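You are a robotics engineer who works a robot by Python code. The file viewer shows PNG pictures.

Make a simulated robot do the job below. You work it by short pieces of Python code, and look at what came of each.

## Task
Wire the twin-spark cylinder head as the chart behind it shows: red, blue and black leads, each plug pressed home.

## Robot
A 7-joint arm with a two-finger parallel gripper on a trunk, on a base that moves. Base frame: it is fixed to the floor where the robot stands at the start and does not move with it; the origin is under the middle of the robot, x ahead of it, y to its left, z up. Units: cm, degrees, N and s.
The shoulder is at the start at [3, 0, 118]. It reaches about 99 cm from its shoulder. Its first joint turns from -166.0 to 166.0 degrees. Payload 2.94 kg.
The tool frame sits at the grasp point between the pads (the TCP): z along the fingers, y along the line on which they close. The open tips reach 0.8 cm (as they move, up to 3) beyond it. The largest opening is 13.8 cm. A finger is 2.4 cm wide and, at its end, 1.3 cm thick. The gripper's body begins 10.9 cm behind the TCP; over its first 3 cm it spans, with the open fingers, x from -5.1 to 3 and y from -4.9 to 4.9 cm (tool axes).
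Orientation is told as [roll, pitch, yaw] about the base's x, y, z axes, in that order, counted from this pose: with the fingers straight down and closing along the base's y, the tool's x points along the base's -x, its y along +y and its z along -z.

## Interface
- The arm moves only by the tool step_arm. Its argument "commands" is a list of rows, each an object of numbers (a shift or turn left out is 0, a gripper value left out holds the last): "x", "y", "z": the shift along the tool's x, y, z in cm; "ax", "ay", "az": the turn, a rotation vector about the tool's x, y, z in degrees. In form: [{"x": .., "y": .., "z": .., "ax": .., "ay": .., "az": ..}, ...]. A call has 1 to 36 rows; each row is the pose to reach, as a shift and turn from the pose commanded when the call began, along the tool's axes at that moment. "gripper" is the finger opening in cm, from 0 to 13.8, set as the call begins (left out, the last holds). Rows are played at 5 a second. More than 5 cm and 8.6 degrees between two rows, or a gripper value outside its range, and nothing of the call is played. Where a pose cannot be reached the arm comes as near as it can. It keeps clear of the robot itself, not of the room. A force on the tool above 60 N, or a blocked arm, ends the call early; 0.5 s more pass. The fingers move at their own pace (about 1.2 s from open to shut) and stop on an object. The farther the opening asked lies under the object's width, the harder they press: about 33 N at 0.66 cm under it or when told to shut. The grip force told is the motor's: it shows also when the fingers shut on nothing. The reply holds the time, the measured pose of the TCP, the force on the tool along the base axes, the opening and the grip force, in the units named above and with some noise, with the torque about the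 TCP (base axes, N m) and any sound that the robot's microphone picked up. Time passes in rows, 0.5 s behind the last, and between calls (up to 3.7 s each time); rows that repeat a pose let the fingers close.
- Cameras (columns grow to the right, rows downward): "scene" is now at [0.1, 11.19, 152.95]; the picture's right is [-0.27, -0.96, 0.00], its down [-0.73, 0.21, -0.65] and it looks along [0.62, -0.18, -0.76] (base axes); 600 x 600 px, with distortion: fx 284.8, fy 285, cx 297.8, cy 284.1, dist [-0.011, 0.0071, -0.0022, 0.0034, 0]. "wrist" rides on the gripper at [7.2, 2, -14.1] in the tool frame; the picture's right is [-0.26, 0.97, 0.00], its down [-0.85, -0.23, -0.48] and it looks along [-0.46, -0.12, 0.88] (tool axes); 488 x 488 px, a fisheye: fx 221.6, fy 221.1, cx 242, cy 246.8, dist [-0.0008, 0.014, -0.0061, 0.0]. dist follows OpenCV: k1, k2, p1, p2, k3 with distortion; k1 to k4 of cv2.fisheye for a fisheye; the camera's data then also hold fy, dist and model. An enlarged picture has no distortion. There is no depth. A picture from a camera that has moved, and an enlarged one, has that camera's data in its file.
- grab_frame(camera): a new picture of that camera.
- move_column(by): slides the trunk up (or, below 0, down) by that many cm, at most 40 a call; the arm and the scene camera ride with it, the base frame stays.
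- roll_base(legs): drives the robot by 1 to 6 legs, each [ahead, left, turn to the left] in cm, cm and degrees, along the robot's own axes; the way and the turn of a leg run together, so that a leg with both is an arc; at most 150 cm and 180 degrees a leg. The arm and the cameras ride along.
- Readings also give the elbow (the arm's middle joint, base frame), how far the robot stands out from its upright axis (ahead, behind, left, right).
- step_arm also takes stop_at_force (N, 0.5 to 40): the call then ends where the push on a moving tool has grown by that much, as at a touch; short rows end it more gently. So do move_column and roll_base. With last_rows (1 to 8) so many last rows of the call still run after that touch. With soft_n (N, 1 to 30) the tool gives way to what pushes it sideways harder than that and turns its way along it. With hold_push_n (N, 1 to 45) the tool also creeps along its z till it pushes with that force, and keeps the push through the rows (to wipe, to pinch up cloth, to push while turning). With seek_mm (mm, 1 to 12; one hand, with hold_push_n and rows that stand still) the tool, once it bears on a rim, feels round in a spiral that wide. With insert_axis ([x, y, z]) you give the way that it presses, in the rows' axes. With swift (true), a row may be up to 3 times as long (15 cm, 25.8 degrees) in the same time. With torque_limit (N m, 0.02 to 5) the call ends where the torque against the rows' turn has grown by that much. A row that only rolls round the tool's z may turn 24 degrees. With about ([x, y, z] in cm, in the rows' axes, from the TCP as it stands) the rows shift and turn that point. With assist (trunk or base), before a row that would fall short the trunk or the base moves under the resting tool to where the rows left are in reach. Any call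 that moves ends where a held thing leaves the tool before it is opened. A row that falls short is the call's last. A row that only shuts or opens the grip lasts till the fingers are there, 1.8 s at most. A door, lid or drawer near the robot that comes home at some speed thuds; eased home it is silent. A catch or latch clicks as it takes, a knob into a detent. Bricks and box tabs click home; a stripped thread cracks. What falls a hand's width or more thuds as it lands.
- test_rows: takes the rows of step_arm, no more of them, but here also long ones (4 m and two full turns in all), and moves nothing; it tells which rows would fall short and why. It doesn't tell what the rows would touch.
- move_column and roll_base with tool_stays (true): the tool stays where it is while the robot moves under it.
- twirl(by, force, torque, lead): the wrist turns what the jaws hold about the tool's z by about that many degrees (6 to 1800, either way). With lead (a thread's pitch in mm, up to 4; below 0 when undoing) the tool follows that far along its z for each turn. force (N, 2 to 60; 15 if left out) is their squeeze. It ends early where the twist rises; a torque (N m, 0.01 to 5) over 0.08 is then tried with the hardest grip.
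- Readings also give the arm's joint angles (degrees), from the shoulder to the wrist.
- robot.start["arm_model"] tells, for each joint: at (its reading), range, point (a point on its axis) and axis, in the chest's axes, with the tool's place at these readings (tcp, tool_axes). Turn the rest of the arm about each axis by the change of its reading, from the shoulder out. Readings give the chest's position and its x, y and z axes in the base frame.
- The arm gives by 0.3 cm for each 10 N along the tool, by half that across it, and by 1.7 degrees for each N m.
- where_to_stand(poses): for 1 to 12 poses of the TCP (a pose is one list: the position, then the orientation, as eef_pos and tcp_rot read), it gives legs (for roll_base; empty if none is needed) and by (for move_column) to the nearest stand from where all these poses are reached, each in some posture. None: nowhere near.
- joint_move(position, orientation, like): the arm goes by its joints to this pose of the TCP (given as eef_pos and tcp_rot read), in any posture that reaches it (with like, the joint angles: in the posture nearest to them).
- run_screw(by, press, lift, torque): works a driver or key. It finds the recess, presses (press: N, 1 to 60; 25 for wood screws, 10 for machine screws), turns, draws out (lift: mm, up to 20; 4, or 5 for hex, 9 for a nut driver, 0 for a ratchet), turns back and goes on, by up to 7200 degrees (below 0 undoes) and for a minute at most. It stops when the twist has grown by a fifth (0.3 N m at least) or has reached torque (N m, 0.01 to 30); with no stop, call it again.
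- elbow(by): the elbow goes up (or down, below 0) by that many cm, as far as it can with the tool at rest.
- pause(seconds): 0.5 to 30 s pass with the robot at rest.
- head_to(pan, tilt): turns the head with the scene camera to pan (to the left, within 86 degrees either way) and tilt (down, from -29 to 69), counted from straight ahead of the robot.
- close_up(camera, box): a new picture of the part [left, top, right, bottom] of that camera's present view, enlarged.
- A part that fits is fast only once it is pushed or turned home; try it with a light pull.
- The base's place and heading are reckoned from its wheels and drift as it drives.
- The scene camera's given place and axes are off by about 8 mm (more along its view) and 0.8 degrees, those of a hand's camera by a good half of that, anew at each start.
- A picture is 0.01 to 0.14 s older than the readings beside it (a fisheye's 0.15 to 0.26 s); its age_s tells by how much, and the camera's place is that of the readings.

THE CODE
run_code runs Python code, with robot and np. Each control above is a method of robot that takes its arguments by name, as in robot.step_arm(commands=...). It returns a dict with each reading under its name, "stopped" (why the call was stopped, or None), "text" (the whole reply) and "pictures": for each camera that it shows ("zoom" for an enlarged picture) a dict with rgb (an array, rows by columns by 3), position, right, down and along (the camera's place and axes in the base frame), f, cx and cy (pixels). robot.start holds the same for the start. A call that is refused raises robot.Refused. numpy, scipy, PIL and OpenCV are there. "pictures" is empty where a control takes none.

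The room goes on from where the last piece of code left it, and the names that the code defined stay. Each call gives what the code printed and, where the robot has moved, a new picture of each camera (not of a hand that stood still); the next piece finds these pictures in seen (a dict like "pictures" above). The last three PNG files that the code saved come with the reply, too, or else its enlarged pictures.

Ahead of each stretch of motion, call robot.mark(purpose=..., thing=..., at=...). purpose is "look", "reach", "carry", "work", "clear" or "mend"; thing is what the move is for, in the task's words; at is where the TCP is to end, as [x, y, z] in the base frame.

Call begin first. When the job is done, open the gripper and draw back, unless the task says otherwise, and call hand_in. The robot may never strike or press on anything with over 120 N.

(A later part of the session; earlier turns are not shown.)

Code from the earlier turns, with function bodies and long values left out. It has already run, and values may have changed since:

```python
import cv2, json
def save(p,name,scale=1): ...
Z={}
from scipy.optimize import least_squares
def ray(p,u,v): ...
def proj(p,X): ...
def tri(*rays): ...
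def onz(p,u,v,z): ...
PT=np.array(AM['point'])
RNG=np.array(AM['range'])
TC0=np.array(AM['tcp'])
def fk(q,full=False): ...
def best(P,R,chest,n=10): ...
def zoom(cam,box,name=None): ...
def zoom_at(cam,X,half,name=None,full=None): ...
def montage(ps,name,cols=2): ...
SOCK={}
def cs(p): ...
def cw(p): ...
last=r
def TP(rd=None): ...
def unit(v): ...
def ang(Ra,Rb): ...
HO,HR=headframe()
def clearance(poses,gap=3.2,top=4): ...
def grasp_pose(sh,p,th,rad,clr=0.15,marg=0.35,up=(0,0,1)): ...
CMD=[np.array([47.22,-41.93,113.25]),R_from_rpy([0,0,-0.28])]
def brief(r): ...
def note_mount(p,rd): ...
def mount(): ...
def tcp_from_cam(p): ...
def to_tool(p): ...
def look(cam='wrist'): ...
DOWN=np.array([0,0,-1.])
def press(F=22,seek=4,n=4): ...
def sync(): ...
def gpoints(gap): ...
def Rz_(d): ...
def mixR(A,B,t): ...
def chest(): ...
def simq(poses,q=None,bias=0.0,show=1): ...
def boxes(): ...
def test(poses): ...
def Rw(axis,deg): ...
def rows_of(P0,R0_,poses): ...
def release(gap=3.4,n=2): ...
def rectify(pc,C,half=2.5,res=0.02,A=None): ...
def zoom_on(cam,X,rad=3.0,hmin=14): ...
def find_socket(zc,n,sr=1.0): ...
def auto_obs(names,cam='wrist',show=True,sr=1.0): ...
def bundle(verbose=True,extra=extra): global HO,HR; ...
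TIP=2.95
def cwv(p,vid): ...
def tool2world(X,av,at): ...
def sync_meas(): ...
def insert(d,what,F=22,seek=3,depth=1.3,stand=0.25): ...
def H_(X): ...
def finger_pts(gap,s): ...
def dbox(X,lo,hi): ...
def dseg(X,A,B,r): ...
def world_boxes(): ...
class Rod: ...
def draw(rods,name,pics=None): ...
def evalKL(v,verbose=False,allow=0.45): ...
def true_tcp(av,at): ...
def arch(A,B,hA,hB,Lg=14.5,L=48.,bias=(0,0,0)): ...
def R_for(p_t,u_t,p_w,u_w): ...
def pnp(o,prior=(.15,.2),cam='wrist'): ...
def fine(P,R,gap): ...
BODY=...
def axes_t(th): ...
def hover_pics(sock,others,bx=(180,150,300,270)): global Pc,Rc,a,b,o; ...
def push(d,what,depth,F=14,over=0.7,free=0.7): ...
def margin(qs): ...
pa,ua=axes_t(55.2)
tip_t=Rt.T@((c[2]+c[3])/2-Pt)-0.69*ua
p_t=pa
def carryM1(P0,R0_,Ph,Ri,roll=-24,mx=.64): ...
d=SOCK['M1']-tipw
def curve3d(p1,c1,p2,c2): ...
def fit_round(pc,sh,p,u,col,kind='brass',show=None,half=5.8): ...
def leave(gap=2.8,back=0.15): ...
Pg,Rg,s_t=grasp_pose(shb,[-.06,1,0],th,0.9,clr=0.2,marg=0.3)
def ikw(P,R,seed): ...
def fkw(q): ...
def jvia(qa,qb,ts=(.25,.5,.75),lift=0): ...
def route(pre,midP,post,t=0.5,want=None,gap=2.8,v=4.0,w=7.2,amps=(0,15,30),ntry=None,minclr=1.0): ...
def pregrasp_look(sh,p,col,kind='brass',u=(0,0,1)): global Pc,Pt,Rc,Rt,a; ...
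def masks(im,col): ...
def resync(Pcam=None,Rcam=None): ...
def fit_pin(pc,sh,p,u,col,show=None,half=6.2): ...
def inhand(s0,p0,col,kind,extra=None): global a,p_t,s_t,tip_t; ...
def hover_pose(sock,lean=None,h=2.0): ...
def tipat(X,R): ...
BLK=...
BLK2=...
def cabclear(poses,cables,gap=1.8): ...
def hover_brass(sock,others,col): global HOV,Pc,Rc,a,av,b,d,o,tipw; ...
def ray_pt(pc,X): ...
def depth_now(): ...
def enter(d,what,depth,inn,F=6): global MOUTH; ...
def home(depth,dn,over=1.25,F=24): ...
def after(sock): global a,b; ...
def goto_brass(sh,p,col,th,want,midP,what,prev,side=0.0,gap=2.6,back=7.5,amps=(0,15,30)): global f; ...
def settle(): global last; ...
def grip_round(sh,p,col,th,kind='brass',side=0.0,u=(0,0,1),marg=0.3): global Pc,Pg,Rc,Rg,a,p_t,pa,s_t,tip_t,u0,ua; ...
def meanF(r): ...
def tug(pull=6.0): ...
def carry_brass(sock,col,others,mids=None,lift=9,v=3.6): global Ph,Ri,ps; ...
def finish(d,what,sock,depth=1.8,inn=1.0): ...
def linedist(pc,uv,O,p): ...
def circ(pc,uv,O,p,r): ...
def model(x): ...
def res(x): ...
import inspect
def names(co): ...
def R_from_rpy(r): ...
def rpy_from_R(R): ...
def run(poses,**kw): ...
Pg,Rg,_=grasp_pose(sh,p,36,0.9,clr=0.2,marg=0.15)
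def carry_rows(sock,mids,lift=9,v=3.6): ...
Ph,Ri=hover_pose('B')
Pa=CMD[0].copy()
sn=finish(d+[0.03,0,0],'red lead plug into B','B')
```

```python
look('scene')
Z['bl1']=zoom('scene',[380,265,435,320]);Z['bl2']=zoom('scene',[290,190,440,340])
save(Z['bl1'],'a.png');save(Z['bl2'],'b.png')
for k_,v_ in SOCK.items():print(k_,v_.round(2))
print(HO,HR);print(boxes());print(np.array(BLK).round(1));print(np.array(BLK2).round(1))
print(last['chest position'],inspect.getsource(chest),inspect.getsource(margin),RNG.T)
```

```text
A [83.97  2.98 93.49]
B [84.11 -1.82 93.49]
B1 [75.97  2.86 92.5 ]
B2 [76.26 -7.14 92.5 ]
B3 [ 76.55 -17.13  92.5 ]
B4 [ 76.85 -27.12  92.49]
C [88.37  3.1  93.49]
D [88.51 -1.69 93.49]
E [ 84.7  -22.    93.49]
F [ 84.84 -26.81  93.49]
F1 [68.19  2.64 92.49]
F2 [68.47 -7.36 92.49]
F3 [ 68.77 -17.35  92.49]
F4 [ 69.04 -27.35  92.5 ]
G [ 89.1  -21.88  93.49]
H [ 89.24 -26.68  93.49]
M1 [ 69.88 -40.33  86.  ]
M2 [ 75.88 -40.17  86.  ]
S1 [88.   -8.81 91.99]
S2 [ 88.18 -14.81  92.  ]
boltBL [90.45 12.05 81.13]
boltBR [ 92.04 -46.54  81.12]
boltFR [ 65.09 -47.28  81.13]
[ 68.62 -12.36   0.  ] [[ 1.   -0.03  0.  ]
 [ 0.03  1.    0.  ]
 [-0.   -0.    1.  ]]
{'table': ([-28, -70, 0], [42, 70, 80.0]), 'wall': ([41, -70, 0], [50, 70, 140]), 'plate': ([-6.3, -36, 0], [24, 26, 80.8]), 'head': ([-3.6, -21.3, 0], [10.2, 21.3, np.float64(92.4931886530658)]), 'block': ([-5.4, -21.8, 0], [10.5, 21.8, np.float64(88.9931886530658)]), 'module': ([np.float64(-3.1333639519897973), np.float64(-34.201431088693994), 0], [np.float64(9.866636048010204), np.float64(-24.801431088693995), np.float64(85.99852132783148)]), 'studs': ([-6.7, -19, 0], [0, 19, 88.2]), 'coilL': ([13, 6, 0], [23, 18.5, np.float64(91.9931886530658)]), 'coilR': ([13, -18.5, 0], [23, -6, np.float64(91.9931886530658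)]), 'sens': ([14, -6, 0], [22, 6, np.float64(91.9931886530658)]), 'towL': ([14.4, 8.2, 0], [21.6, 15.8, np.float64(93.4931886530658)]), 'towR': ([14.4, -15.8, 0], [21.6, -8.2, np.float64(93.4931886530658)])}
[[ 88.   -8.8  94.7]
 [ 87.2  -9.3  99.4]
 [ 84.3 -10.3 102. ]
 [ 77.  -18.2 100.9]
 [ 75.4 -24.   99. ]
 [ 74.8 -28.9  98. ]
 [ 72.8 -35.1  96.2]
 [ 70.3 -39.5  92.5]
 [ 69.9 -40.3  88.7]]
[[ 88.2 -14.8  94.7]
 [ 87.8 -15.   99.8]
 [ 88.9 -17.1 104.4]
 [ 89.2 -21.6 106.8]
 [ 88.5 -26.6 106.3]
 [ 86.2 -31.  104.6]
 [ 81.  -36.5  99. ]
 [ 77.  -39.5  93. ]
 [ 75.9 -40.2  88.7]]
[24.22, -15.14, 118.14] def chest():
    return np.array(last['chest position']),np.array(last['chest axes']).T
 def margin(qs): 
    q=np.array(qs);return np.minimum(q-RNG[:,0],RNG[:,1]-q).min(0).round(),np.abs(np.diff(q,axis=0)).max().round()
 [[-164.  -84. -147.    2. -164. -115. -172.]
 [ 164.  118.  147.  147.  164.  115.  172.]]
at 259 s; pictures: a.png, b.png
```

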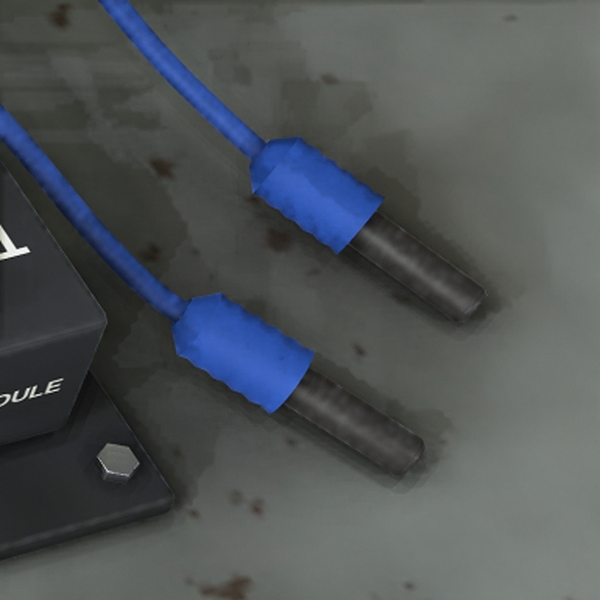

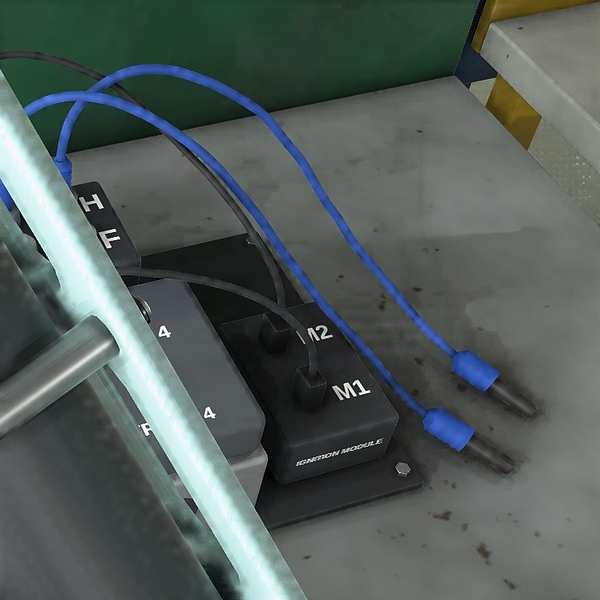

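```python
zc=cs(Z['bl1'])
for nm,pts in (('G',[(183,312),(203,327),(293,382),(411,461)]),('H',[(258,155),(279,167),(362,224),(474,304)])):
    for zs in([81.05]*4,[81.5,81.4,81.07,80.65]):
        X=np.array([onz(zc,u_,v_,z_) for (u_,v_),z_ in zip(pts,zs)]);print(nm,X.round(2).tolist(),np.linalg.norm(np.diff(X,axis=0),axis=1).round(2),unit(X[3]-X[1]))
print(np.unique(BODY[:,2]),len(BODY))
```

```text
G [[69.41, -51.8, 81.05], [68.74, -52.09, 81.05], [66.2, -53.58, 81.05], [62.77, -55.35, 81.05]] [0.73 2.94 3.86] [-0.88 -0.48  0.  ]
G [[69.12, -51.51, 81.5], [68.52, -51.86, 81.4], [66.19, -53.57, 81.07], [62.99, -55.63, 80.65]] [0.7  2.91 3.83] [-0.82 -0.56 -0.11]
H [[74.29, -57.12, 81.05], [73.67, -57.49, 81.05], [70.94, -58.72, 81.05], [67.28, -60.26, 81.05]] [0.72 3.   3.97] [-0.92 -0.4   0.  ]
H [[73.97, -56.79, 81.5], [73.43, -57.23, 81.4], [70.93, -58.71, 81.07], [67.52, -60.58, 80.65]] [0.71 2.92 3.9 ] [-0.86 -0.49 -0.11]
[-32.  -29.  -26.  -23.  -20.  -17.9 -17.2 -17.  -16.5 -15.8 -15.1 -14.4 -14.  -13.7 -13.  -12.3 -11.6 -10.9] 269
at 259 s; pictures: none, as the robot has not moved
```

```python
zc2=cs(Z['bl2'])
def plane_curve(pc,px,A_,B_):
    A_=np.array(A_,float);n_=unit(np.cross(np.array(B_)-A_,[0,0,1]));out=[]
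    for u_,v_ in px:
        o_,d_=ray(pc,u_,v_);out.append(o_+d_*((A_-o_)@n_)/(d_@n_))
    return np.array(out)
Gpx=[(22,115),(50,98),(80,94),(120,103),(160,126),(200,153),(240,200),(280,255),(320,303),(360,348),(395,388),(424,413)]
Hpx=[(62,158),(70,120),(100,82),(150,69),(200,80),(250,108),(300,160),(340,222),(380,278),(420,324),(455,355)]
GC=plane_curve(zc2,Gpx,SOCK['G'],[69.3,-51.7,81]);HC=plane_curve(zc2,Hpx,SOCK['H'],[74.1,-57,81])
print(GC.round(1));print(HC.round(1))
shG=np.array([66.2,-53.57,81.06]);pG=unit([-0.85,-0.52,0])
def mincab(P_,R_,C_,gap=3.0):
    pts=np.r_[finger_pts(gap,1)[::3],finger_pts(gap,-1)[::3],BODY,gpoints(gap)['cam']]@R_.T+P_
    return round(min(dseg(pts,C_[j],C_[j+1],.35) for j in range(len(C_)-1)),1)
for th_ in(40,45,50,55,60):
    P_,R_,_=grasp_pose(shG,pG,th_,1.05,0,0.1)
    print(th_,clearance([(P_,R_)],3.0,4),[mincab(P_,R_,np.array(C_)) for C_ in(BLK,BLK2,HC,GC[:-2])],'wrist',np.linalg.norm(P_-32*R_[:,2]-[27,-15,118]).round(1))
```

```text
[[ 88.2 -23.3 102.6]
 [ 87.  -25.  104.5]
 [ 85.9 -26.8 105.3]
 [ 84.3 -29.2 105.2]
 [ 82.7 -31.6 104. ]
 [ 81.  -34.1 102.4]
 [ 79.2 -36.9  99. ]
 [ 77.2 -39.9  94.7]
 [ 75.1 -43.   90.8]
 [ 73.  -46.2  87. ]
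 [ 71.  -49.2  83.4]
 [ 69.4 -51.5  81.3]]
[[ 89.2 -26.8  97.2]
 [ 89.  -27.2 100.8]
 [ 88.1 -29.  104.4]
 [ 86.5 -32.1 105.9]
 [ 84.9 -35.3 105.5]
 [ 83.3 -38.6 103.6]
 [ 81.4 -42.4  99.6]
 [ 79.6 -46.   94.3]
 [ 77.7 -49.8  89.1]
 [ 75.8 -53.7  84.6]
 [ 74.1 -57.   81.5]]
40 [((-0.2, 0), ('finger', 'module')), ((-0.1, 0), ('body', 'module')), ((0.0, 0), ('finger', 'table')), ((1.9, 0), ('finger', 'plate'))] [np.float64(4.4), np.float64(0.6), np.float64(0.2), np.float64(-0.3)] wrist 68.8
45 [((-0.1, 0), ('finger', 'module')), ((0.0, 0), ('finger', 'table')), ((1.0, 0), ('body', 'module')), ((1.8, 0), ('finger', 'plate'))] [np.float64(4.4), np.float64(1.0), np.float64(0.1), np.float64(-0.3)] wrist 67.2
50 [((0.0, 0), ('finger', 'table')), ((0.2, 0), ('finger', 'module')), ((1.7, 0), ('finger', 'plate')), ((2.1, 0), ('body', 'module'))] [np.float64(4.4), np.float64(1.5), np.float64(0.4), np.float64(-0.2)] wrist 65.7
55 [((0.0, 0), ('finger', 'table')), ((0.6, 0), ('finger', 'module')), ((1.7, 0), ('finger', 'plate')), ((3.1, 0), ('body', 'module'))] [np.float64(4.4), np.float64(2.7), np.float64(0.4), np.float64(0.8)] wrist 64.1
60 [((0.0, 0), ('finger', 'table')), ((1.1, 0), ('finger', 'module')), ((1.6, 0), ('finger', 'plate')), ((4.1, 0), ('body', 'module'))] [np.float64(4.4), np.float64(3.7), np.float64(-0.2), np.float64(0.7)] wrist 62.6
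at 259 s; pictures: none, as the robot has not moved
```

```python
print('module corner',onz(zc,105,318,86),onz(zc2,310,303,86),onz(zc2,397,417,86),onz(zc2,275,462,86))
ch=np.array(last['chest position']);print(PT.round(1),TC0,np.array(last['chest axes']).round(2))
def posts(P_,R_,n=24,c=None):
    out=best(P_,R_,ch if c is None else np.array(c),n);o2=[]
    for m_,q_ in out:
        if all(np.abs(q_-x).max()>25 for _,x in o2):o2.append((m_,q_))
    for m_,q_ in o2[:7]:print('   ',round(m_),q_.round(),'elbow',(fk(q_,True)[2][3]+(ch if c is None else np.array(c))).round())
for th_ in(50,55):
    P_,R_,s_=grasp_pose(shG,pG,th_,1.05,0,0.1);print(th_,P_.round(1));posts(P_,R_)
    pa_,ua_=axes_t(th_)
    for az in(180,200,220):
        Ri_=R_for(pa_,ua_,DOWN,[np.cos(np.radians(az)),np.sin(np.radians(az)),0]);Pi_=SOCK['B1']-Ri_@s_;print('  B1 az',az,Pi_.round(1));posts(Pi_,Ri_,10)
```

```text
module corner [ 66.68 -46.36  86.  ] [ 79.24 -45.16  86.  ] [ 66.65 -46.26  86.  ] [ 65.37 -35.76  86.  ]
[[  3.    0.  -14. ]
 [  3.    0.    0. ]
 [  2.2   0.2  10.8]
 [  2.4  -1.9  36.1]
 [  9.7 -10.7  33.8]
 [ 23.2 -26.7  22.5]
 [ 23.2 -26.7  15.5]] [ 23.25 -26.68  -4.74] [[ 1.   -0.01 -0.  ]
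 [ 0.01  1.   -0.  ]
 [ 0.    0.    1.  ]]
50 [ 68.7 -52.   83. ]
    45 [ 20.  73. -12.  62. -23.  70. -45.] elbow [ 60. -28. 125.]
    37 [  5.  81. -45.  62.  13.  69. -63.] elbow [ 63. -21. 121.]
    37 [ 34.  73.  14.  62. -48.  78. -34.] elbow [ 57. -34. 125.]
    24 [ 36.  74.  19.  62. 127. -80. 148.] elbow [ 57. -35. 125.]
    19 [  -5.   99.  -80.   62. -127.  -80.   99.] elbow [ 63. -16. 112.]
  B1 az 180 [74.   2.9 95.4]
    9 [  9.  45.  48. 138.  47. -64. -36.] elbow [ 54. -17. 142.]
    9 [-17.  34.  19. 138.  44. -49. -19.] elbow [ 49.  -7. 146.]
    9 [-62.  36. -29. 138.  29. -33.  13.] elbow [ 40.   5. 145.]
    9 [-81.  47. -51. 138.   6. -27.  46.] elbow [ 34.  12. 141.]
    6 [ -70.   40.  -38.  138. -158.   30. -156.] elbow [ 38.   8. 144.]
  B1 az 200 [74.1  2.2 95.4]
    5 [-86.  75. -73. 142. 149.  65. -98.] elbow [ 33.  20. 126.]
    5 [-139.  -65. -113.  142.   29.  -60.  -70.] elbow [ 54. -34. 132.]
    5 [ 21.  42.  44. 142.  19. -48. -38.] elbow [ 52. -22. 143.]
    5 [-16.  31.   5. 142.   2. -43.  -4.] elbow [ 48.  -9. 147.]
  B1 az 220 [74.5  1.6 95.4]
    9 [ -62.   58.  -62.  138.  135.   75. -131.] elbow [ 45.  11. 136.]
    9 [ 32.  41.  41. 138. -18. -30. -28.] elbow [ 50. -27. 144.]
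    9 [  6.  33.  13. 138. -36. -38.  -0.] elbow [ 50. -17. 147.]
    6 [ 28.  39.  37. 138. 158.  31. 157.] elbow [ 50. -25. 144.]
55 [ 68.6 -52.1  83.1]
    49 [ 23.  69.  -8.  67. -24.  66. -45.] elbow [ 59. -29. 128.]
    44 [ 11.  74. -32.  67.   2.  63. -59.] elbow [ 62. -24. 126.]
    41 [ 38.  70.  18.  67. -49.  74. -33.] elbow [ 56. -36. 127.]
    24 [ 40.  71.  22.  67. 128. -76. 148.] elbow [ 55. -37. 127.]
    22 [  -5.   96.  -78.   67. -125.  -77.   95.] elbow [ 63. -15. 114.]
  B1 az 180 [73.9  2.9 95.3]
    8 [  5.  47.  44. 139.  42. -70. -30.] elbow [ 55. -15. 141.]
    8 [ -74.   45.  -40.  139. -156.   37. -152.] elbow [ 37.  10. 142.]
    8 [-59.  38. -23. 139.  33. -43.  11.] elbow [ 41.   5. 144.]
  B1 az 200 [74.   2.2 95.3]
    3 [-87.  81. -71. 144. 159.  69. -99.] elbow [ 32.  20. 123.]
    3 [-140.  -68. -116.  144.   19.  -65.  -66.] elbow [ 55. -35. 131.]
    3 [ 19.  45.  41. 144.  12. -57. -33.] elbow [ 54. -22. 142.]
    3 [-12.  35.   8. 144.   3. -54.  -6.] elbow [ 50. -10. 146.]
  B1 az 220 [74.4  1.5 95.3]
    8 [ -59.   61.  -59.  139.  142.   82. -136.] elbow [ 46.  11. 134.]
    8 [ 34.  45.  41. 139. -22. -37. -30.] elbow [ 51. -29. 142.]
    8 [  8.  36.  13. 139. -35. -47.  -4.] elbow [ 51. -18. 145.]
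    7 [ 33.  44.  39. 139. 157.  37. 152.] elbow [ 51. -28. 142.]
at 259 s; pictures: none, as the robot has not moved
```

```python
def cabs(poses,cables,gap=3.0):
    pts=np.r_[finger_pts(gap,1)[::3],finger_pts(gap,-1)[::3],BODY,gpoints(gap)['cam']];out={}
    for k_,C_ in cables.items():
        C_=np.array(C_);m_=min((round(float(min(dseg(pts@R_.T+P_,C_[j],C_[j+1],.35) for j in range(len(C_)-1))),1),i) for i,(P_,R_) in enumerate(poses));out[k_]=m_
    return out
def retreat_pose(back=7.5):
    return (CMD[0]-back*CMD[1][:,2]+[0,0,1],CMD[1].copy())
resync();print(CMD[0],ang(CMD[1],TP()[1]))
Pg,Rg,_=grasp_pose(shG,pG,55,1.05,clr=0.2,marg=0.1)
A_=retreat_pose()
ps=route([A_],[64,-28,106],[(Pg+[-2.0,-1,11],Rg),(Pg+[0,0,2.6],Rg)],want=[23,69,-8,67,-24,66,-45],gap=3.0)
print(cabs(ps[2:],dict(BLK=BLK,BLK2=BLK2,H=HC,G=GC[:-2])));test(ps);_=simq(ps,show=3)
```

```text
[82.32 -2.   96.69] 0.0764912400439622
route 645 lean [-11.  11.   0.] rows 21 margins (array([118.,  52., 117.,  20., 137.,  46., 124.]), np.float64(16.0)) end [ 22.  66.  -9.  68. -23.  67. -46.] [((1.6, 19), ('finger', 'module')), ((2.6, 19), ('finger', 'plate')), ((2.8, 19), ('finger', 'table'))]
{'BLK': (4.2, 3), 'BLK2': (3.6, 18), 'H': (0.4, 18), 'G': (1.4, 18)}
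TEST: every row is in reach
0 [81. -2. 98.] [-43.  31. -28. 122. -25.  -4.  46.] 0.0 elbow [ 44.  -2. 148.]
3 [ 76.  -6. 104.] [-27.  13. -12. 127. -25.  13.  34.] 0.0 elbow [ 38. -11. 152.]
6 [ 70. -16. 105.] [ -4.  11.  -0. 123. -12.  37.   2.] 0.0 elbow [ 37. -15. 153.]
9 [ 65. -27. 105.] [  3.  14.  -4. 116. -16.  54. -14.] 0.0 elbow [ 40. -16. 152.]
12 [ 65. -37. 102.] [ 12.  28.  -8. 105. -19.  59. -29.] 0.0 elbow [ 47. -20. 148.]
15 [ 66. -48.  97.] [ 20.  45.  -9.  87. -22.  65. -43.] 0.0 elbow [ 53. -25. 141.]
18 [ 68. -53.  89.] [ 23.  61.  -9.  71. -24.  68. -47.] 0.0 elbow [ 58. -29. 132.]
20 [ 69. -52.  86.] [ 22.  66.  -9.  68. -23.  67. -46.] 0.0 elbow [ 59. -29. 130.]
at 259 s; pictures: scene, wrist
```

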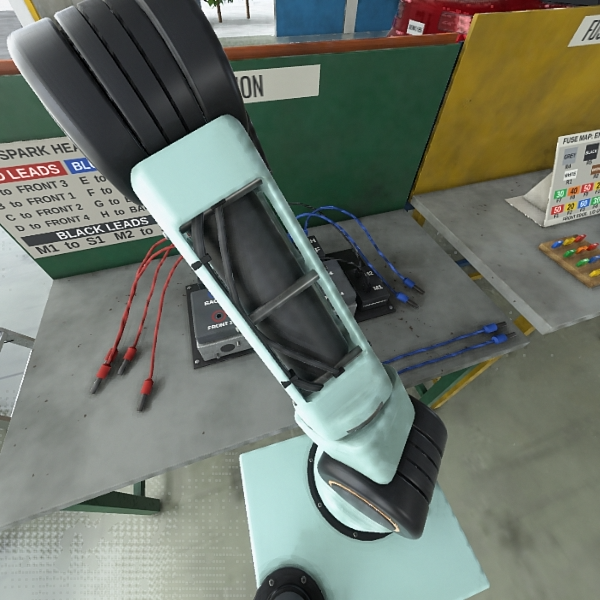

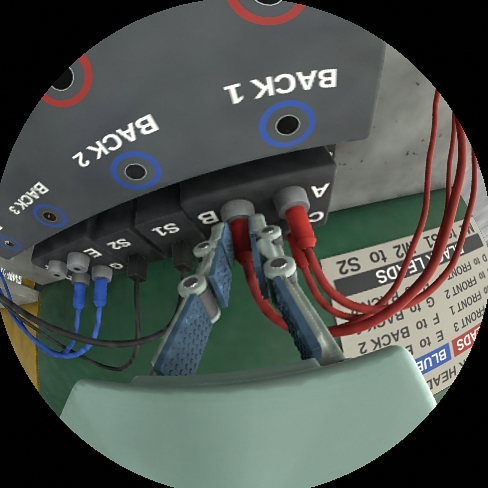

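```python
robot.mark(purpose='clear',thing='red lead plug in B',at=[float(x) for x in A_[0]])
leave(3.0,0.2);resync()
ps=route([retreat_pose()],[64,-28,106],[(Pg+[-2.0,-1,11],Rg),(Pg+[0,0,2.6],Rg)],want=[23,69,-8,67,-24,66,-45],gap=3.0)
robot.mark(purpose='reach',thing='blue lead from G, grey plug',at=[float(x) for x in Pg])
r=run(ps)
wv=look();Pc,Rc=tcp_from_cam(wv);a=zoom_on('wrist',shG+0.2*pG,5.0);look('scene');b=zoom_at('scene',shG,22);montage([a,b],'m0')
```

```text
t 260.2 P [82.26, -2.16, 96.76] rpy [-0.3, -36.1, 2.0] F [0.5, 0.2, 0.7] gap 3.05 0.1 q [-42.  33. -27. 121. -25.  -6.  46.] err [-0.06 -0.16  0.27] 0.14 chest [24.08, -15.18, 118.07]
  > joints allow a turn about the tool's z of: [240.0, -310.0]
route 643 lean [-21.  21.   0.] rows 23 margins (array([119.,  52., 118.,  21., 137.,  46., 124.]), np.float64(13.0)) end [ 22.  66.  -9.  68. -23.  67. -46.] [((1.6, 21), ('finger', 'module')), ((2.6, 21), ('finger', 'plate')), ((2.8, 21), ('finger', 'table'))]
t 265.3 P [68.53, -51.92, 85.76] rpy [-0.2, 35.1, 30.9] F [0.7, -0.1, -0.2] gap 3.05 0.0 q [ 20.  66. -13.  68. -20.  66. -47.] err [-0.04  0.2  -0.15] 0.48 chest [24.08, -15.17, 118.06]
  > joints allow a turn about the tool's z of: [260.0, -140.0]
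at 265 s; pictures: scene, wrist, m0.png
```

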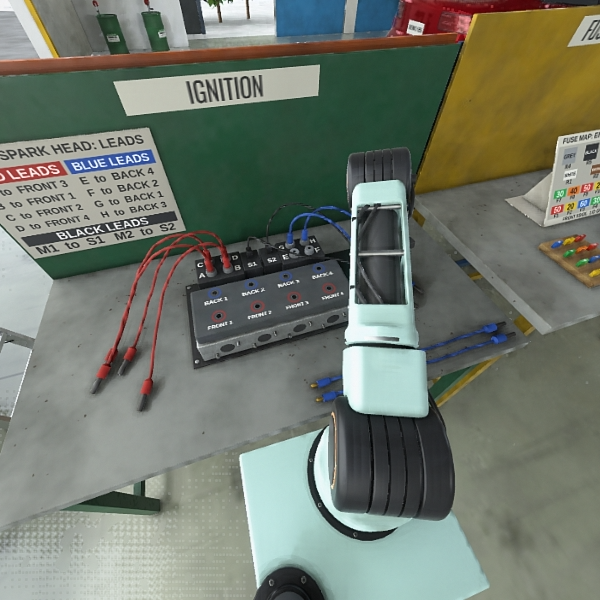

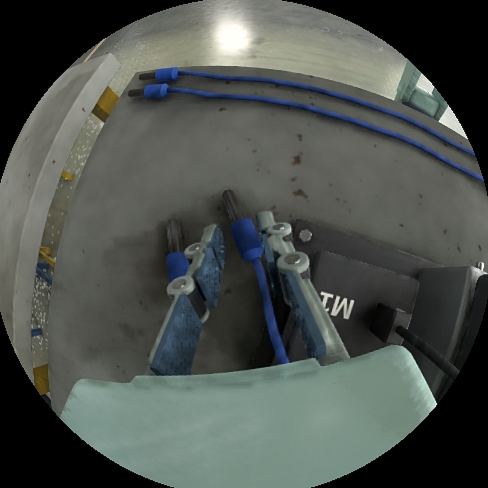

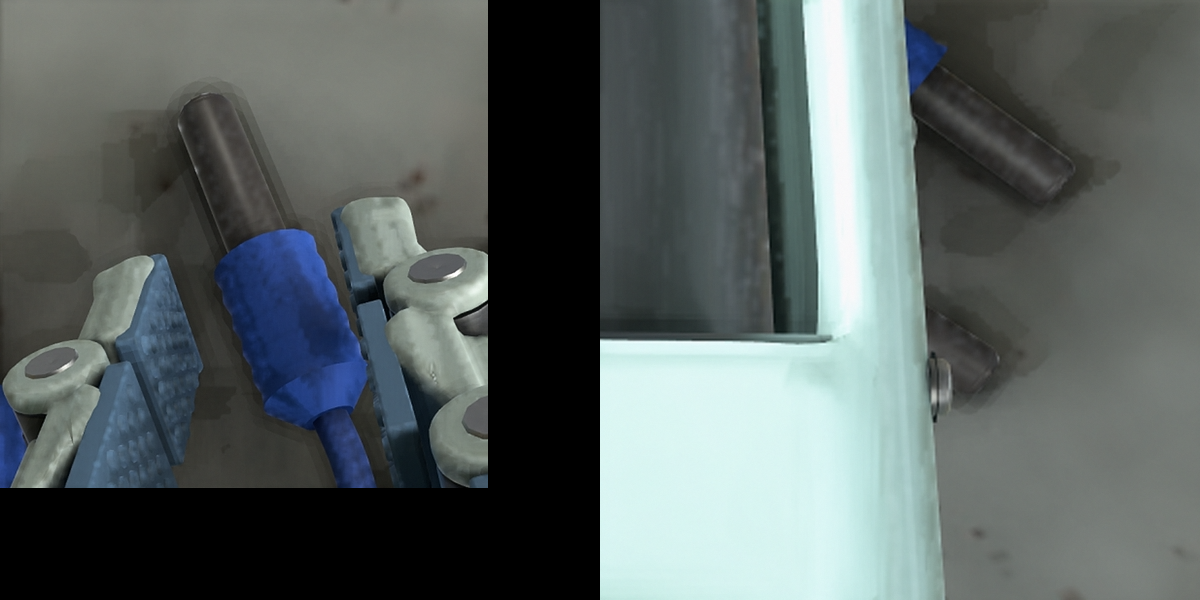

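```python
from scipy.ndimage import map_coordinates,gaussian_filter
GD=dict(Lt=3.85,rt=0.63,rtip=0.54,Lb=3.0,rb=1.03,rr=1.07,Lc=0.7,rc=0.45)
def contour(pc,S,p,D=None):
    """model contour points (3D) with their tangents, as seen from pc"""
    D=D or GD;p=unit(p);v=pc['position']-S;va=v@p;n0=unit(v-va*p);n1=np.cross(p,n0);rho=v@n0;out=[]
    def limb(a0,a1,r,n,tag):
        c_=r/rho
        for sg in(1,-1):
            nn=c_*n0+sg*np.sqrt(1-c_*c_)*n1
            for a_ in np.linspace(a0,a1,n):out.append((S+a_*p+r*nn,p,tag+('+' if sg>0 else '-')))
    def rim(a_,r,f0,n,tag,sg=1):
        for f_ in np.radians(np.linspace(-f0,f0,n)):out.append((S+a_*p+r*(sg*np.cos(f_)*n0+np.sin(f_)*n1),-sg*np.sin(f_)*n0+np.cos(f_)*n1,tag))
    limb(0.7,D['Lt']-.35,D['rt'],14,'tube');limb(-D['Lb']+.3,-.2,D['rb'],12,'body')
    rim(D['Lt'],D['rtip'],50,9,'tip',1 if va<D['Lt'] else -1);rim(0,D['rb'],60,13,'sh',1 if va<0 else -1);rim(-D['Lb'],D['rr'],60,11,'rear')
    if va<-D['Lb']+1:rim(-D['Lb']-D['Lc'],D['rc'],50,5,'cone')
    return np.array([o_[0] for o_ in out]),np.array([o_[1] for o_ in out]),[o_[2] for o_ in out]
def edge_pts(pc,S,p,rng,D=None,skip=()):
    X,T,tags=contour(pc,S,p,D);uv=proj(pc,X);tv=proj(pc,X+0.05*T)-uv;tv/=np.linalg.norm(tv,axis=1)[:,None];nv=np.c_[-tv[:,1],tv[:,0]]
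    if 'sm' not in pc:pc['sm']=gaussian_filter(np.log(np.asarray(pc['rgb']).astype(float)+12),(1,1,0))
    sc=pc['f']/np.linalg.norm(S-pc['position']);g=np.arange(-rng*sc,rng*sc+.01,.5);res=[]
    for i in range(len(X)):
        if tags[i] in skip or tags[i][:-1] in skip:continue
        Q=uv[i]+g[:,None,None]*nv[i]+np.array([-2,-1,0,1,2.])[None,:,None]*tv[i]
        if Q.min()<2 or Q.max()>pc['sm'].shape[0]-3:continue
        val=np.stack([map_coordinates(pc['sm'][...,k],[Q[...,1],Q[...,0]],order=1).mean(1) for k in range(3)],1)
        gr=np.gradient(val,axis=0);ch_=np.linalg.norm(gr-gr.mean(1)[:,None],axis=1);m=(np.abs(gr.mean(1))+(2.5*ch_ if tags[i][:2] in('bo','sh') else 0))*np.exp(-0.5*(g/(rng*sc*.9))**2)
        k=m[1:-1].argmax()+1
        if m[k]>0.006 and m[k]>=m[k-1] and m[k]>=m[k+1]:res.append((i,uv[i]+g[k]*nv[i],nv[i],sc))
    return res,tags
def fit_grey(pcs,S,p,prior=None,rngs=(.35,.2,.12),free=(),skip=(),wts=None,D=None):
    S=np.array(S,float);p=unit(p);D=dict(D or GD);wts=wts or dict(tube=.025,body=.05,tip=.03,sh=.025,rear=.04,cone=.05)
    for rng in rngs:
        E=[edge_pts(pc,S,p,rng,D,skip) for pc in pcs];e1=unit(np.cross(p,[.3,.5,.81]));e2=np.cross(p,e1)
        def unpack(x):
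            D2=dict(D)
            for k,nm in enumerate(free):D2[nm]=D[nm]+x[5+k]
            return S+x[:3],unit(p+x[3]*e1+x[4]*e2),D2
        def res(x):
            S2,p2,D2=unpack(x);o_=[]
            for pc,(pts,tags) in zip(pcs,E):
                X,_,t2=contour(pc,S2,p2,D2);uv=proj(pc,X)
                o_+=[((uv[i]-q_)@n_/sc/wts[tags[i].rstrip('+-')] if i<len(uv) else 0) for i,q_,n_,sc in pts]
            return np.r_[o_,prior(S2,p2) if prior else [],x[:3]/3]
        sol=least_squares(res,np.zeros(5+len(free)),loss='cauchy',x_scale=np.r_[[.1]*3,.02,.02,[.05]*len(free)]);S,p,D=unpack(sol.x)
    k=0;st=[]
    for pts,tags in E:
        dd={}
        for i,_,_,_ in pts:dd.setdefault(tags[i],[]).append(sol.fun[k]*wts[tags[i].rstrip('+-')]);k+=1
        st.append({t_:(len(v_),round(float(np.median(v_)),2)) for t_,v_ in dd.items()})
    return S,p,D,E,st
def overlay(pc,S,p,E=None,D=None):
    im=np.ascontiguousarray(np.clip(255*(np.asarray(pc['rgb'])/255.)**0.75,0,255).astype(np.uint8));X,_,_=contour(pc,S,p,D)
    for q_ in proj(pc,X):cv2.circle(im,(int(round(q_[0]*4)),int(round(q_[1]*4))),5,(0,255,0),-1,cv2.LINE_AA,2)
    if E:
        for _,q_,_,_ in E[0]:cv2.circle(im,(int(round(q_[0]*4)),int(round(q_[1]*4))),3,(255,255,0),-1,cv2.LINE_AA,2)
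    return im
aw=cw(a);zc=cs(Z['bl1'])
T1=tri(ray(aw,203,103),ray(zc,411,461));T2=tri(ray(aw,262,262),ray(zc,293,382));T3=tri(ray(aw,335,410),ray(zc,183,312));print(T1,T2,T3)
S0=onz(aw,262,262,81.06);p0=unit(onz(aw,203,103,80.7)-S0);print(S0,p0)
pr=lambda S,p:[(S[2]-81.06)/.03,(p[2]+0.1)/.02]
S1,p1,D1,E,st=fit_grey([aw],S0,p0,pr,free=('Lt','rt','Lb','rb','rr','Lc'));print(S1,p1,{k:round(v,2) for k,v in D1.items()},st)
S2,p2,D2,E2,st=fit_grey([zc],shG,[-.82,-.56,-.11],pr,free=('Lt','rt','Lb','rb'));print(S2,p2,{k:round(v,2) for k,v in D2.items()},st)
montage([overlay(aw,S1,p1,E[0],D1),overlay(zc,S2,p2,E2[0],D2)],'m0')
```

```text
(array([ 63.07, -55.77,  80.49]), [0.03, 0.03]) (array([ 66.1 , -53.32,  81.29]), [0.1, 0.1]) (array([ 68.56, -50.8 ,  82.46]), [0.08, 0.08])
[ 66.12 -53.29  81.06] [-0.77 -0.63 -0.09]
[ 66.05 -53.27  81.06] [-0.74 -0.65 -0.2 ] {'Lt': np.float64(3.95), 'rt': np.float64(0.67), 'rtip': 0.54, 'Lb': np.float64(3.2), 'rb': np.float64(1.1), 'rr': np.float64(1.45), 'Lc': np.float64(0.49), 'rc': 0.45} [{'tube+': (14, 0.0), 'tube-': (14, 0.0), 'body+': (12, 0.0), 'body-': (12, -0.0), 'tip': (9, -0.0), 'sh': (13, 0.0), 'rear': (8, 0.0), 'cone': (5, 0.02)}]
[ 66.17 -53.54  81.06] [-0.77 -0.62 -0.19] {'Lt': np.float64(3.88), 'rt': np.float64(0.64), 'rtip': 0.54, 'Lb': np.float64(3.02), 'rb': np.float64(1.07), 'rr': 1.07, 'Lc': 0.7, 'rc': 0.45} [{'tube+': (14, -0.0), 'tube-': (14, -0.0), 'body+': (12, -0.0), 'body-': (12, 0.0), 'tip': (9, -0.0), 'sh': (13, 0.01), 'rear': (8, -0.01), 'cone': (5, 0.07)}]
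at 265 s; pictures: m0.png
```

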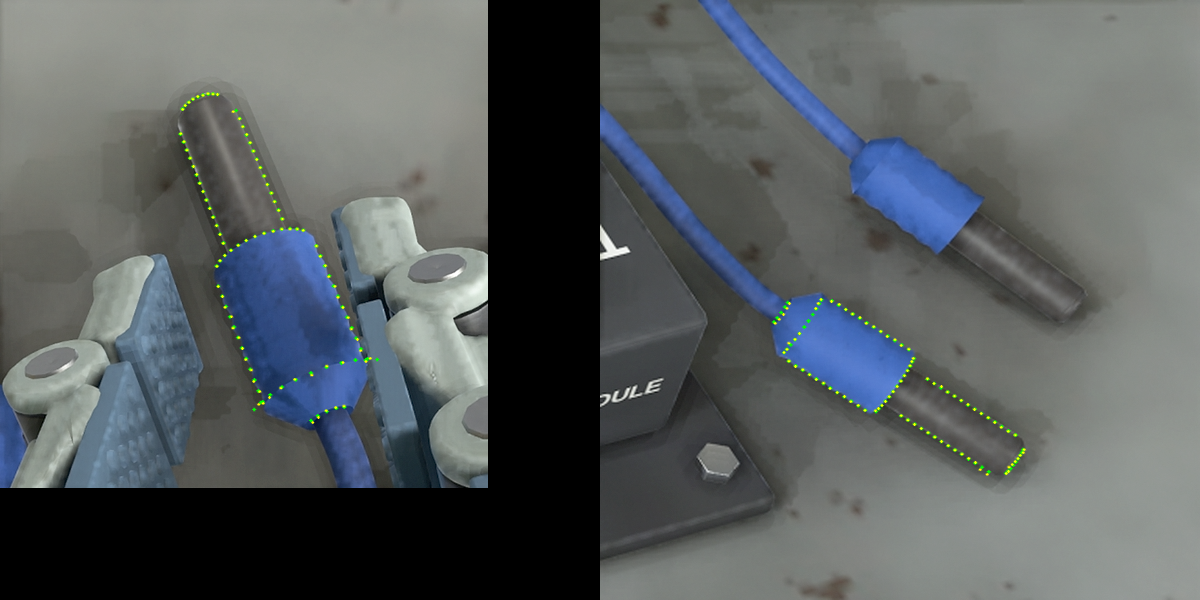

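```python
src=inspect.getsource(fit_grey).replace("return np.r_[o_,prior","o_=np.array(o_);o_=np.sign(o_)*np.sqrt(np.log1p(o_**2))\n            return np.r_[o_,prior").replace("loss='cauchy',","")
exec(src)
def lowest(S,p,D=None):
    D=D or GD;c_=np.sqrt(1-p[2]**2)
    return min(S[2]+a_*p[2]-r_*c_ for a_,r_ in((D['Lt']-.1,D['rt']),(0,1.05),(-D['Lb'],1.05)))
GD.update(rr=1.05,rb=1.05)
pr=lambda S,p:[(lowest(S,p)-80)/.02]
S1,p1,D1,E,st=fit_grey([aw],[66.1,-53.3,81.4],[-.74,-.65,-.2],pr,free=('Lt','rt','Lb','rb','Lc'));print(S1,p1,{k:round(float(v),2) for k,v in D1.items()},st)
S2,p2,D2,E2,st=fit_grey([zc],[66,-53.4,81.4],[-.77,-.62,-.2],pr,free=('Lt','rt','Lb','rb'));print(S2,p2,{k:round(float(v),2) for k,v in D2.items()},st)
S3,p3,D3,E3,st=fit_grey([zc],[70.7,-58.5,81.4],[-.82,-.53,-.2],pr,free=('Lt','rt','Lb','rb'));print(S3,p3,{k:round(float(v),2) for k,v in D3.items()},st)
zr=cs(Z['redends'])
for (u1,v1),(u2,v2) in(((467,428),(433,536)),((350,195),(302,290)),((172,308),(117,413))):
    t_=onz(zr,u2,v2,80.62);s_=onz(zr,u1,v1,81.2);S4,p4,D4,E4,st=fit_grey([zr],s_,t_-s_,pr,free=('Lt','rt','Lb','rb'));print(S4,p4,{k:round(float(v),2) for k,v in D4.items()})
montage([overlay(aw,S1,p1,E[0],D1),overlay(zr,S4,p4,E4[0],D4)],'m0')
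```

```text
[ 66.1  -53.2   81.39] [-0.73 -0.65 -0.21] {'Lt': 3.89, 'rt': 0.66, 'rtip': 0.54, 'Lb': 3.0, 'rb': 1.08, 'rr': 1.05, 'Lc': 0.64, 'rc': 0.45} [{'tube+': (14, -0.0), 'tube-': (14, -0.0), 'body+': (12, 0.0), 'body-': (12, -0.0), 'tip': (9, -0.0), 'sh': (13, -0.0), 'rear': (11, -0.0), 'cone': (5, 0.02)}]
[ 66.   -53.32  81.37] [-0.76 -0.62 -0.2 ] {'Lt': 3.88, 'rt': 0.64, 'rtip': 0.54, 'Lb': 3.0, 'rb': 1.06, 'rr': 1.05, 'Lc': 0.7, 'rc': 0.45} [{'tube+': (14, -0.0), 'tube-': (14, -0.0), 'body+': (12, -0.0), 'body-': (12, -0.0), 'tip': (9, -0.0), 'sh': (13, 0.01), 'rear': (8, -0.01), 'cone': (5, 0.05)}]
[ 70.66 -58.36  81.4 ] [-0.81 -0.54 -0.21] {'Lt': 3.95, 'rt': 0.63, 'rtip': 0.54, 'Lb': 3.02, 'rb': 1.06, 'rr': 1.05, 'Lc': 0.7, 'rc': 0.45} [{'tube+': (14, 0.0), 'tube-': (14, -0.0), 'body+': (12, 0.01), 'body-': (12, 0.01), 'tip': (9, -0.0), 'sh': (13, 0.0), 'rear': (10, -0.0), 'cone': (5, 0.01)}]
[57.94 24.3  81.05] [-0.96  0.27 -0.04] {'Lt': 3.83, 'rt': 0.61, 'rtip': 0.54, 'Lb': 3.38, 'rb': 1.07, 'rr': 1.05, 'Lc': 0.7, 'rc': 0.45}
[68.98 29.1  81.49] [-0.83  0.5  -0.24] {'Lt': 4.0, 'rt': 0.67, 'rtip': 0.54, 'Lb': 2.95, 'rb': 1.05, 'rr': 1.05, 'Lc': 0.7, 'rc': 0.45}
[65.95 35.62 81.05] [-0.91  0.41 -0.07] {'Lt': 3.7, 'rt': 0.63, 'rtip': 0.54, 'Lb': 3.34, 'rb': 1.07, 'rr': 1.05, 'Lc': 0.7, 'rc': 0.45}
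at 265 s; pictures: m0.png
```

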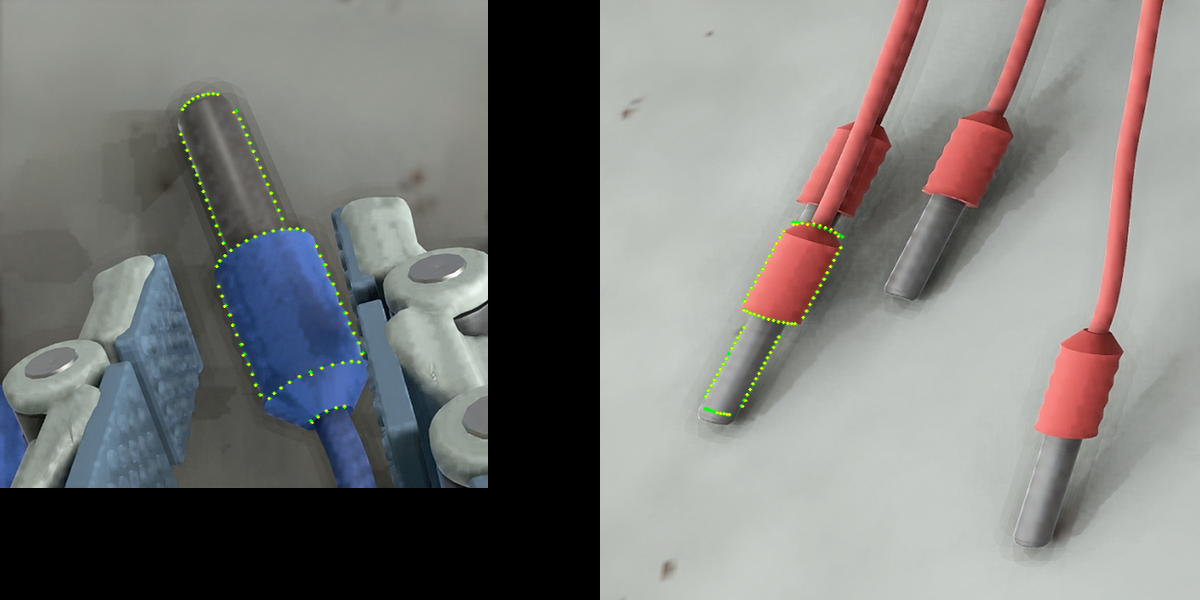

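```python
GD.update(Lt=3.9,rt=0.65,rb=1.07,Lb=3.0,Lc=0.64)
S1,p1,D1,E,st=fit_grey([aw],S1,p1,pr);print(S1,p1)
Pt,Rt=true_tcp(aw,to_tool(a));print(Pt,CMD[0],last['eef_pos'])
o=auto_obs(['M1'],show=False) if False else None
zb=zoom_on('wrist',[66.6,-46.5,83],5.5);zbw=cw(zb)
im=np.ascontiguousarray(np.asarray(zb['rgb']).astype(np.uint8))
for X in(SOCK['boltFR'],[66.67,-46.3,86],[66.67,-46.3,80.7],[70,-46.2,86],[72,-46.15,86]):cv2.drawMarker(im,tuple(int(round(x)) for x in proj(zbw,np.array(X))),(0,255,0),0,12,1)
montage([im],'m0',1)
for th_ in(43,47,50):
    for rad in(1.3,1.5):
        P_,R_,s_=grasp_pose(S1,p1,th_,rad,0,0.15)
        X=np.r_[finger_pts(3.0,1),finger_pts(3.0,-1)]@R_.T+P_;Xh=(X-HO)@HR;lo,hi=boxes()['module'];lo=np.array(lo)+[0,0.3,0]
        print(th_,rad,'tab',(X[:,2].min()-80).round(2),'mod',round(dbox(Xh,lo,hi),2),'plate',round(dbox(Xh,*boxes()['plate']),2),'body',round(dbox((BODY@R_.T+P_-HO)@HR,lo,hi),2),cabs([(P_,R_)],dict(BLK=BLK,BLK2=BLK2,H=HC)))
```

```text
[ 66.11 -53.18  81.45] [-0.73 -0.65 -0.21]
[ 68.41 -51.81  85.72] [ 68.57 -52.12  85.91] [68.53, -51.92, 85.76]
43 1.3 tab 0.57 mod 0.35 plate 1.1 body 3.75 {'BLK': (2.1, 0), 'BLK2': (1.3, 0), 'H': (0.3, 0)}
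43 1.5 tab 0.37 mod 0.25 plate 0.98 body 3.56 {'BLK': (2.1, 0), 'BLK2': (1.1, 0), 'H': (0.3, 0)}
47 1.3 tab 0.59 mod 0.64 plate 1.08 body 4.53 {'BLK': (2.4, 0), 'BLK2': (2.6, 0), 'H': (-0.1, 0)}
47 1.5 tab 0.4 mod 0.52 plate 0.98 body 4.33 {'BLK': (2.3, 0), 'BLK2': (2.5, 0), 'H': (-0.2, 0)}
50 1.3 tab 0.61 mod 0.88 plate 1.05 body 5.08 {'BLK': (2.7, 0), 'BLK2': (3.4, 0), 'H': (0.7, 0)}
50 1.5 tab 0.41 mod 0.74 plate 0.98 body 4.88 {'BLK': (2.6, 0), 'BLK2': (3.3, 0), 'H': (0.7, 0)}
at 265 s; pictures: m0.png
```

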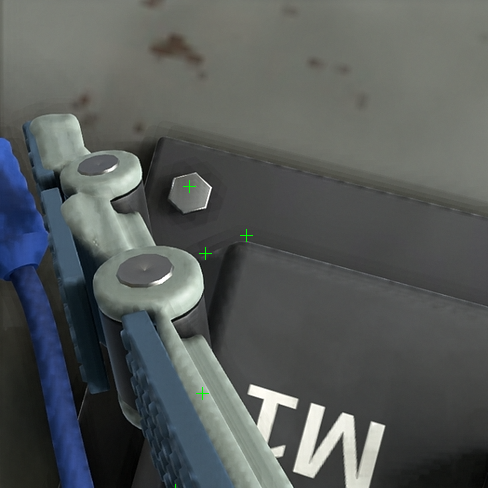

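```python
def up_of(p):return unit(np.array([0,0,1.])-p[2]*p)
def inhand_g(show=True,pivot=0.08,extra=None,box=(170,135,310,290),upri=0.05,rngs=(.35,.2,.12)):
    """the grey plug in tool axes; the gripped spot keeps its depth between the pads"""
    global s_t,p_t,tip_t,a,u_t,GRIPC
    a=zoom('wrist',list(box));at=to_tool(a);C0=GRIPC.copy();p0=p_t.copy();u0_=np.array([p0[2],0,-p0[0]])
    def pri(S,p):
        c_=S+p*((C0-S)@p);return [(c_-C0)@u0_/upri,(p-p0)@u0_/pivot,(c_[1]-0.1)/0.15]
    S,p,_,E,st=fit_grey([at],s_t,p_t,pri,rngs=rngs);s_t,p_t=S,p;tip_t=S+GD['Lt']*p;u_t=unit([p[2],0,-p[0]])
    print('in hand: theta %.1f skew %.1f shoulder a %.2f u %.2f y %.2f lead %.2f tip'%(np.degrees(np.arctan2(p[0],p[2])),np.degrees(np.arcsin(p[1])),S@p,S@u_t,S[1],1.2*p[0]+TIP*p[2]),tip_t.round(2),{k:v for k,v in st[0].items() if abs(v[1])>.015 or v[0]<4})
    montage([overlay(at,S,p,E[0])]+(extra or []),'m1',1+len(extra or []))
def grip_grey(S,p,th,rad=1.4,marg=0.15,side=0.0,turn_rows=2):
    global Pg,Rg,s_t,p_t,tip_t,GRIPC,Pc,Rc
    Pg,Rg,s0=grasp_pose(S,p,th,rad,clr=0.0,marg=marg);Pg=Pg+side*Rg[:,1]
    Pa,Ra=CMD[0].copy(),CMD[1].copy();tgt=Pa+(Pg-Pt);Rc_=Rg@Rt.T@Ra;h=Pa[2]-tgt[2]
    sq=[(.6,h-.1),(1,h*.85)] if turn_rows==2 else [(.35,h),(.75,h-.1),(1,h*.85)]
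    n=max(3,int(np.ceil(h*.85/0.55)))
    pp=[(np.r_[Pa[:2]+(tgt-Pa)[:2]*s_,tgt[2]+z_],mixR(Ra,Rc_,s_)) for s_,z_ in sq+[(1,h*.85*(1-(k+1)/n)) for k in range(n)]]
    r=run(pp,stop_at_force=3)
    if r['stopped'] and CMD[0][2]-tgt[2]>0.35:print('BLOCKED',CMD[0]-tgt);look();save(zoom('wrist',[170,135,310,290]),'a.png');return False
    back=0.05 if r['stopped'] else 0;miss=Rg.T@(CMD[0]+[0,0,back]-tgt)
    r=run([(CMD[0]+[0,0,back],CMD[1].copy())]*2,gripper=0.0)
    Pc,Rc=tcp_from_cam(look());Rg=CMD[1].copy()
    p_t=axes_t(th)[0];s_t=s0-miss;s_t[1]=0.1;GRIPC=s_t-1.8*p_t
    inhand_g(pivot=0.03,upri=0.08);GRIPC=s_t-1.8*p_t
    tw=Pc+Rc@tip_t;print('tip in the room',tw.round(2),'lowest',round(lowest(Pc+Rc@s_t,Rc@p_t),2),'axis',(Rc@p_t).round(3))
    return True
ok=grip_grey(S1,p1,47,side=0.0,turn_rows=3)
```

```text
t 267.0 P [68.13, -51.68, 83.8] rpy [0.0, 30.5, 41.7] F [-0.5, 0.1, 0.6] gap 3.05 0.0 q [ 21.  62. -11.  79. -23.  53. -52.] err [-0.11  0.07 -0.04] 0.18 chest [24.08, -15.18, 118.06]
  > joints allow a turn about the tool's z of: [270.0, -140.0]
t 268.0 P [68.14, -51.69, 83.8] rpy [0.0, 30.5, 41.7] F [0.8, 0.3, -0.3] gap 2.14 32.9 q [ 21.  62. -11.  79. -23.  53. -52.] err [-0.1   0.06 -0.04] 0.18 chest [24.08, -15.18, 118.06]
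  > mean force: [-0.08, -0.1, 0.03]
  > joints allow a turn about the tool's z of: [270.0, -140.0]
in hand: theta 46.2 skew 1.6 shoulder a 3.05 u -1.61 y 0.14 lead 2.91 tip [3.89 0.25 5.97] {'body+': (10, 0.06), 'cone': (5, 0.03)}
tip in the room [ 63.15 -55.74  80.71] lowest 80.1 axis [-0.75 -0.62 -0.23]
at 268 s; pictures: scene, wrist, m1.png
```

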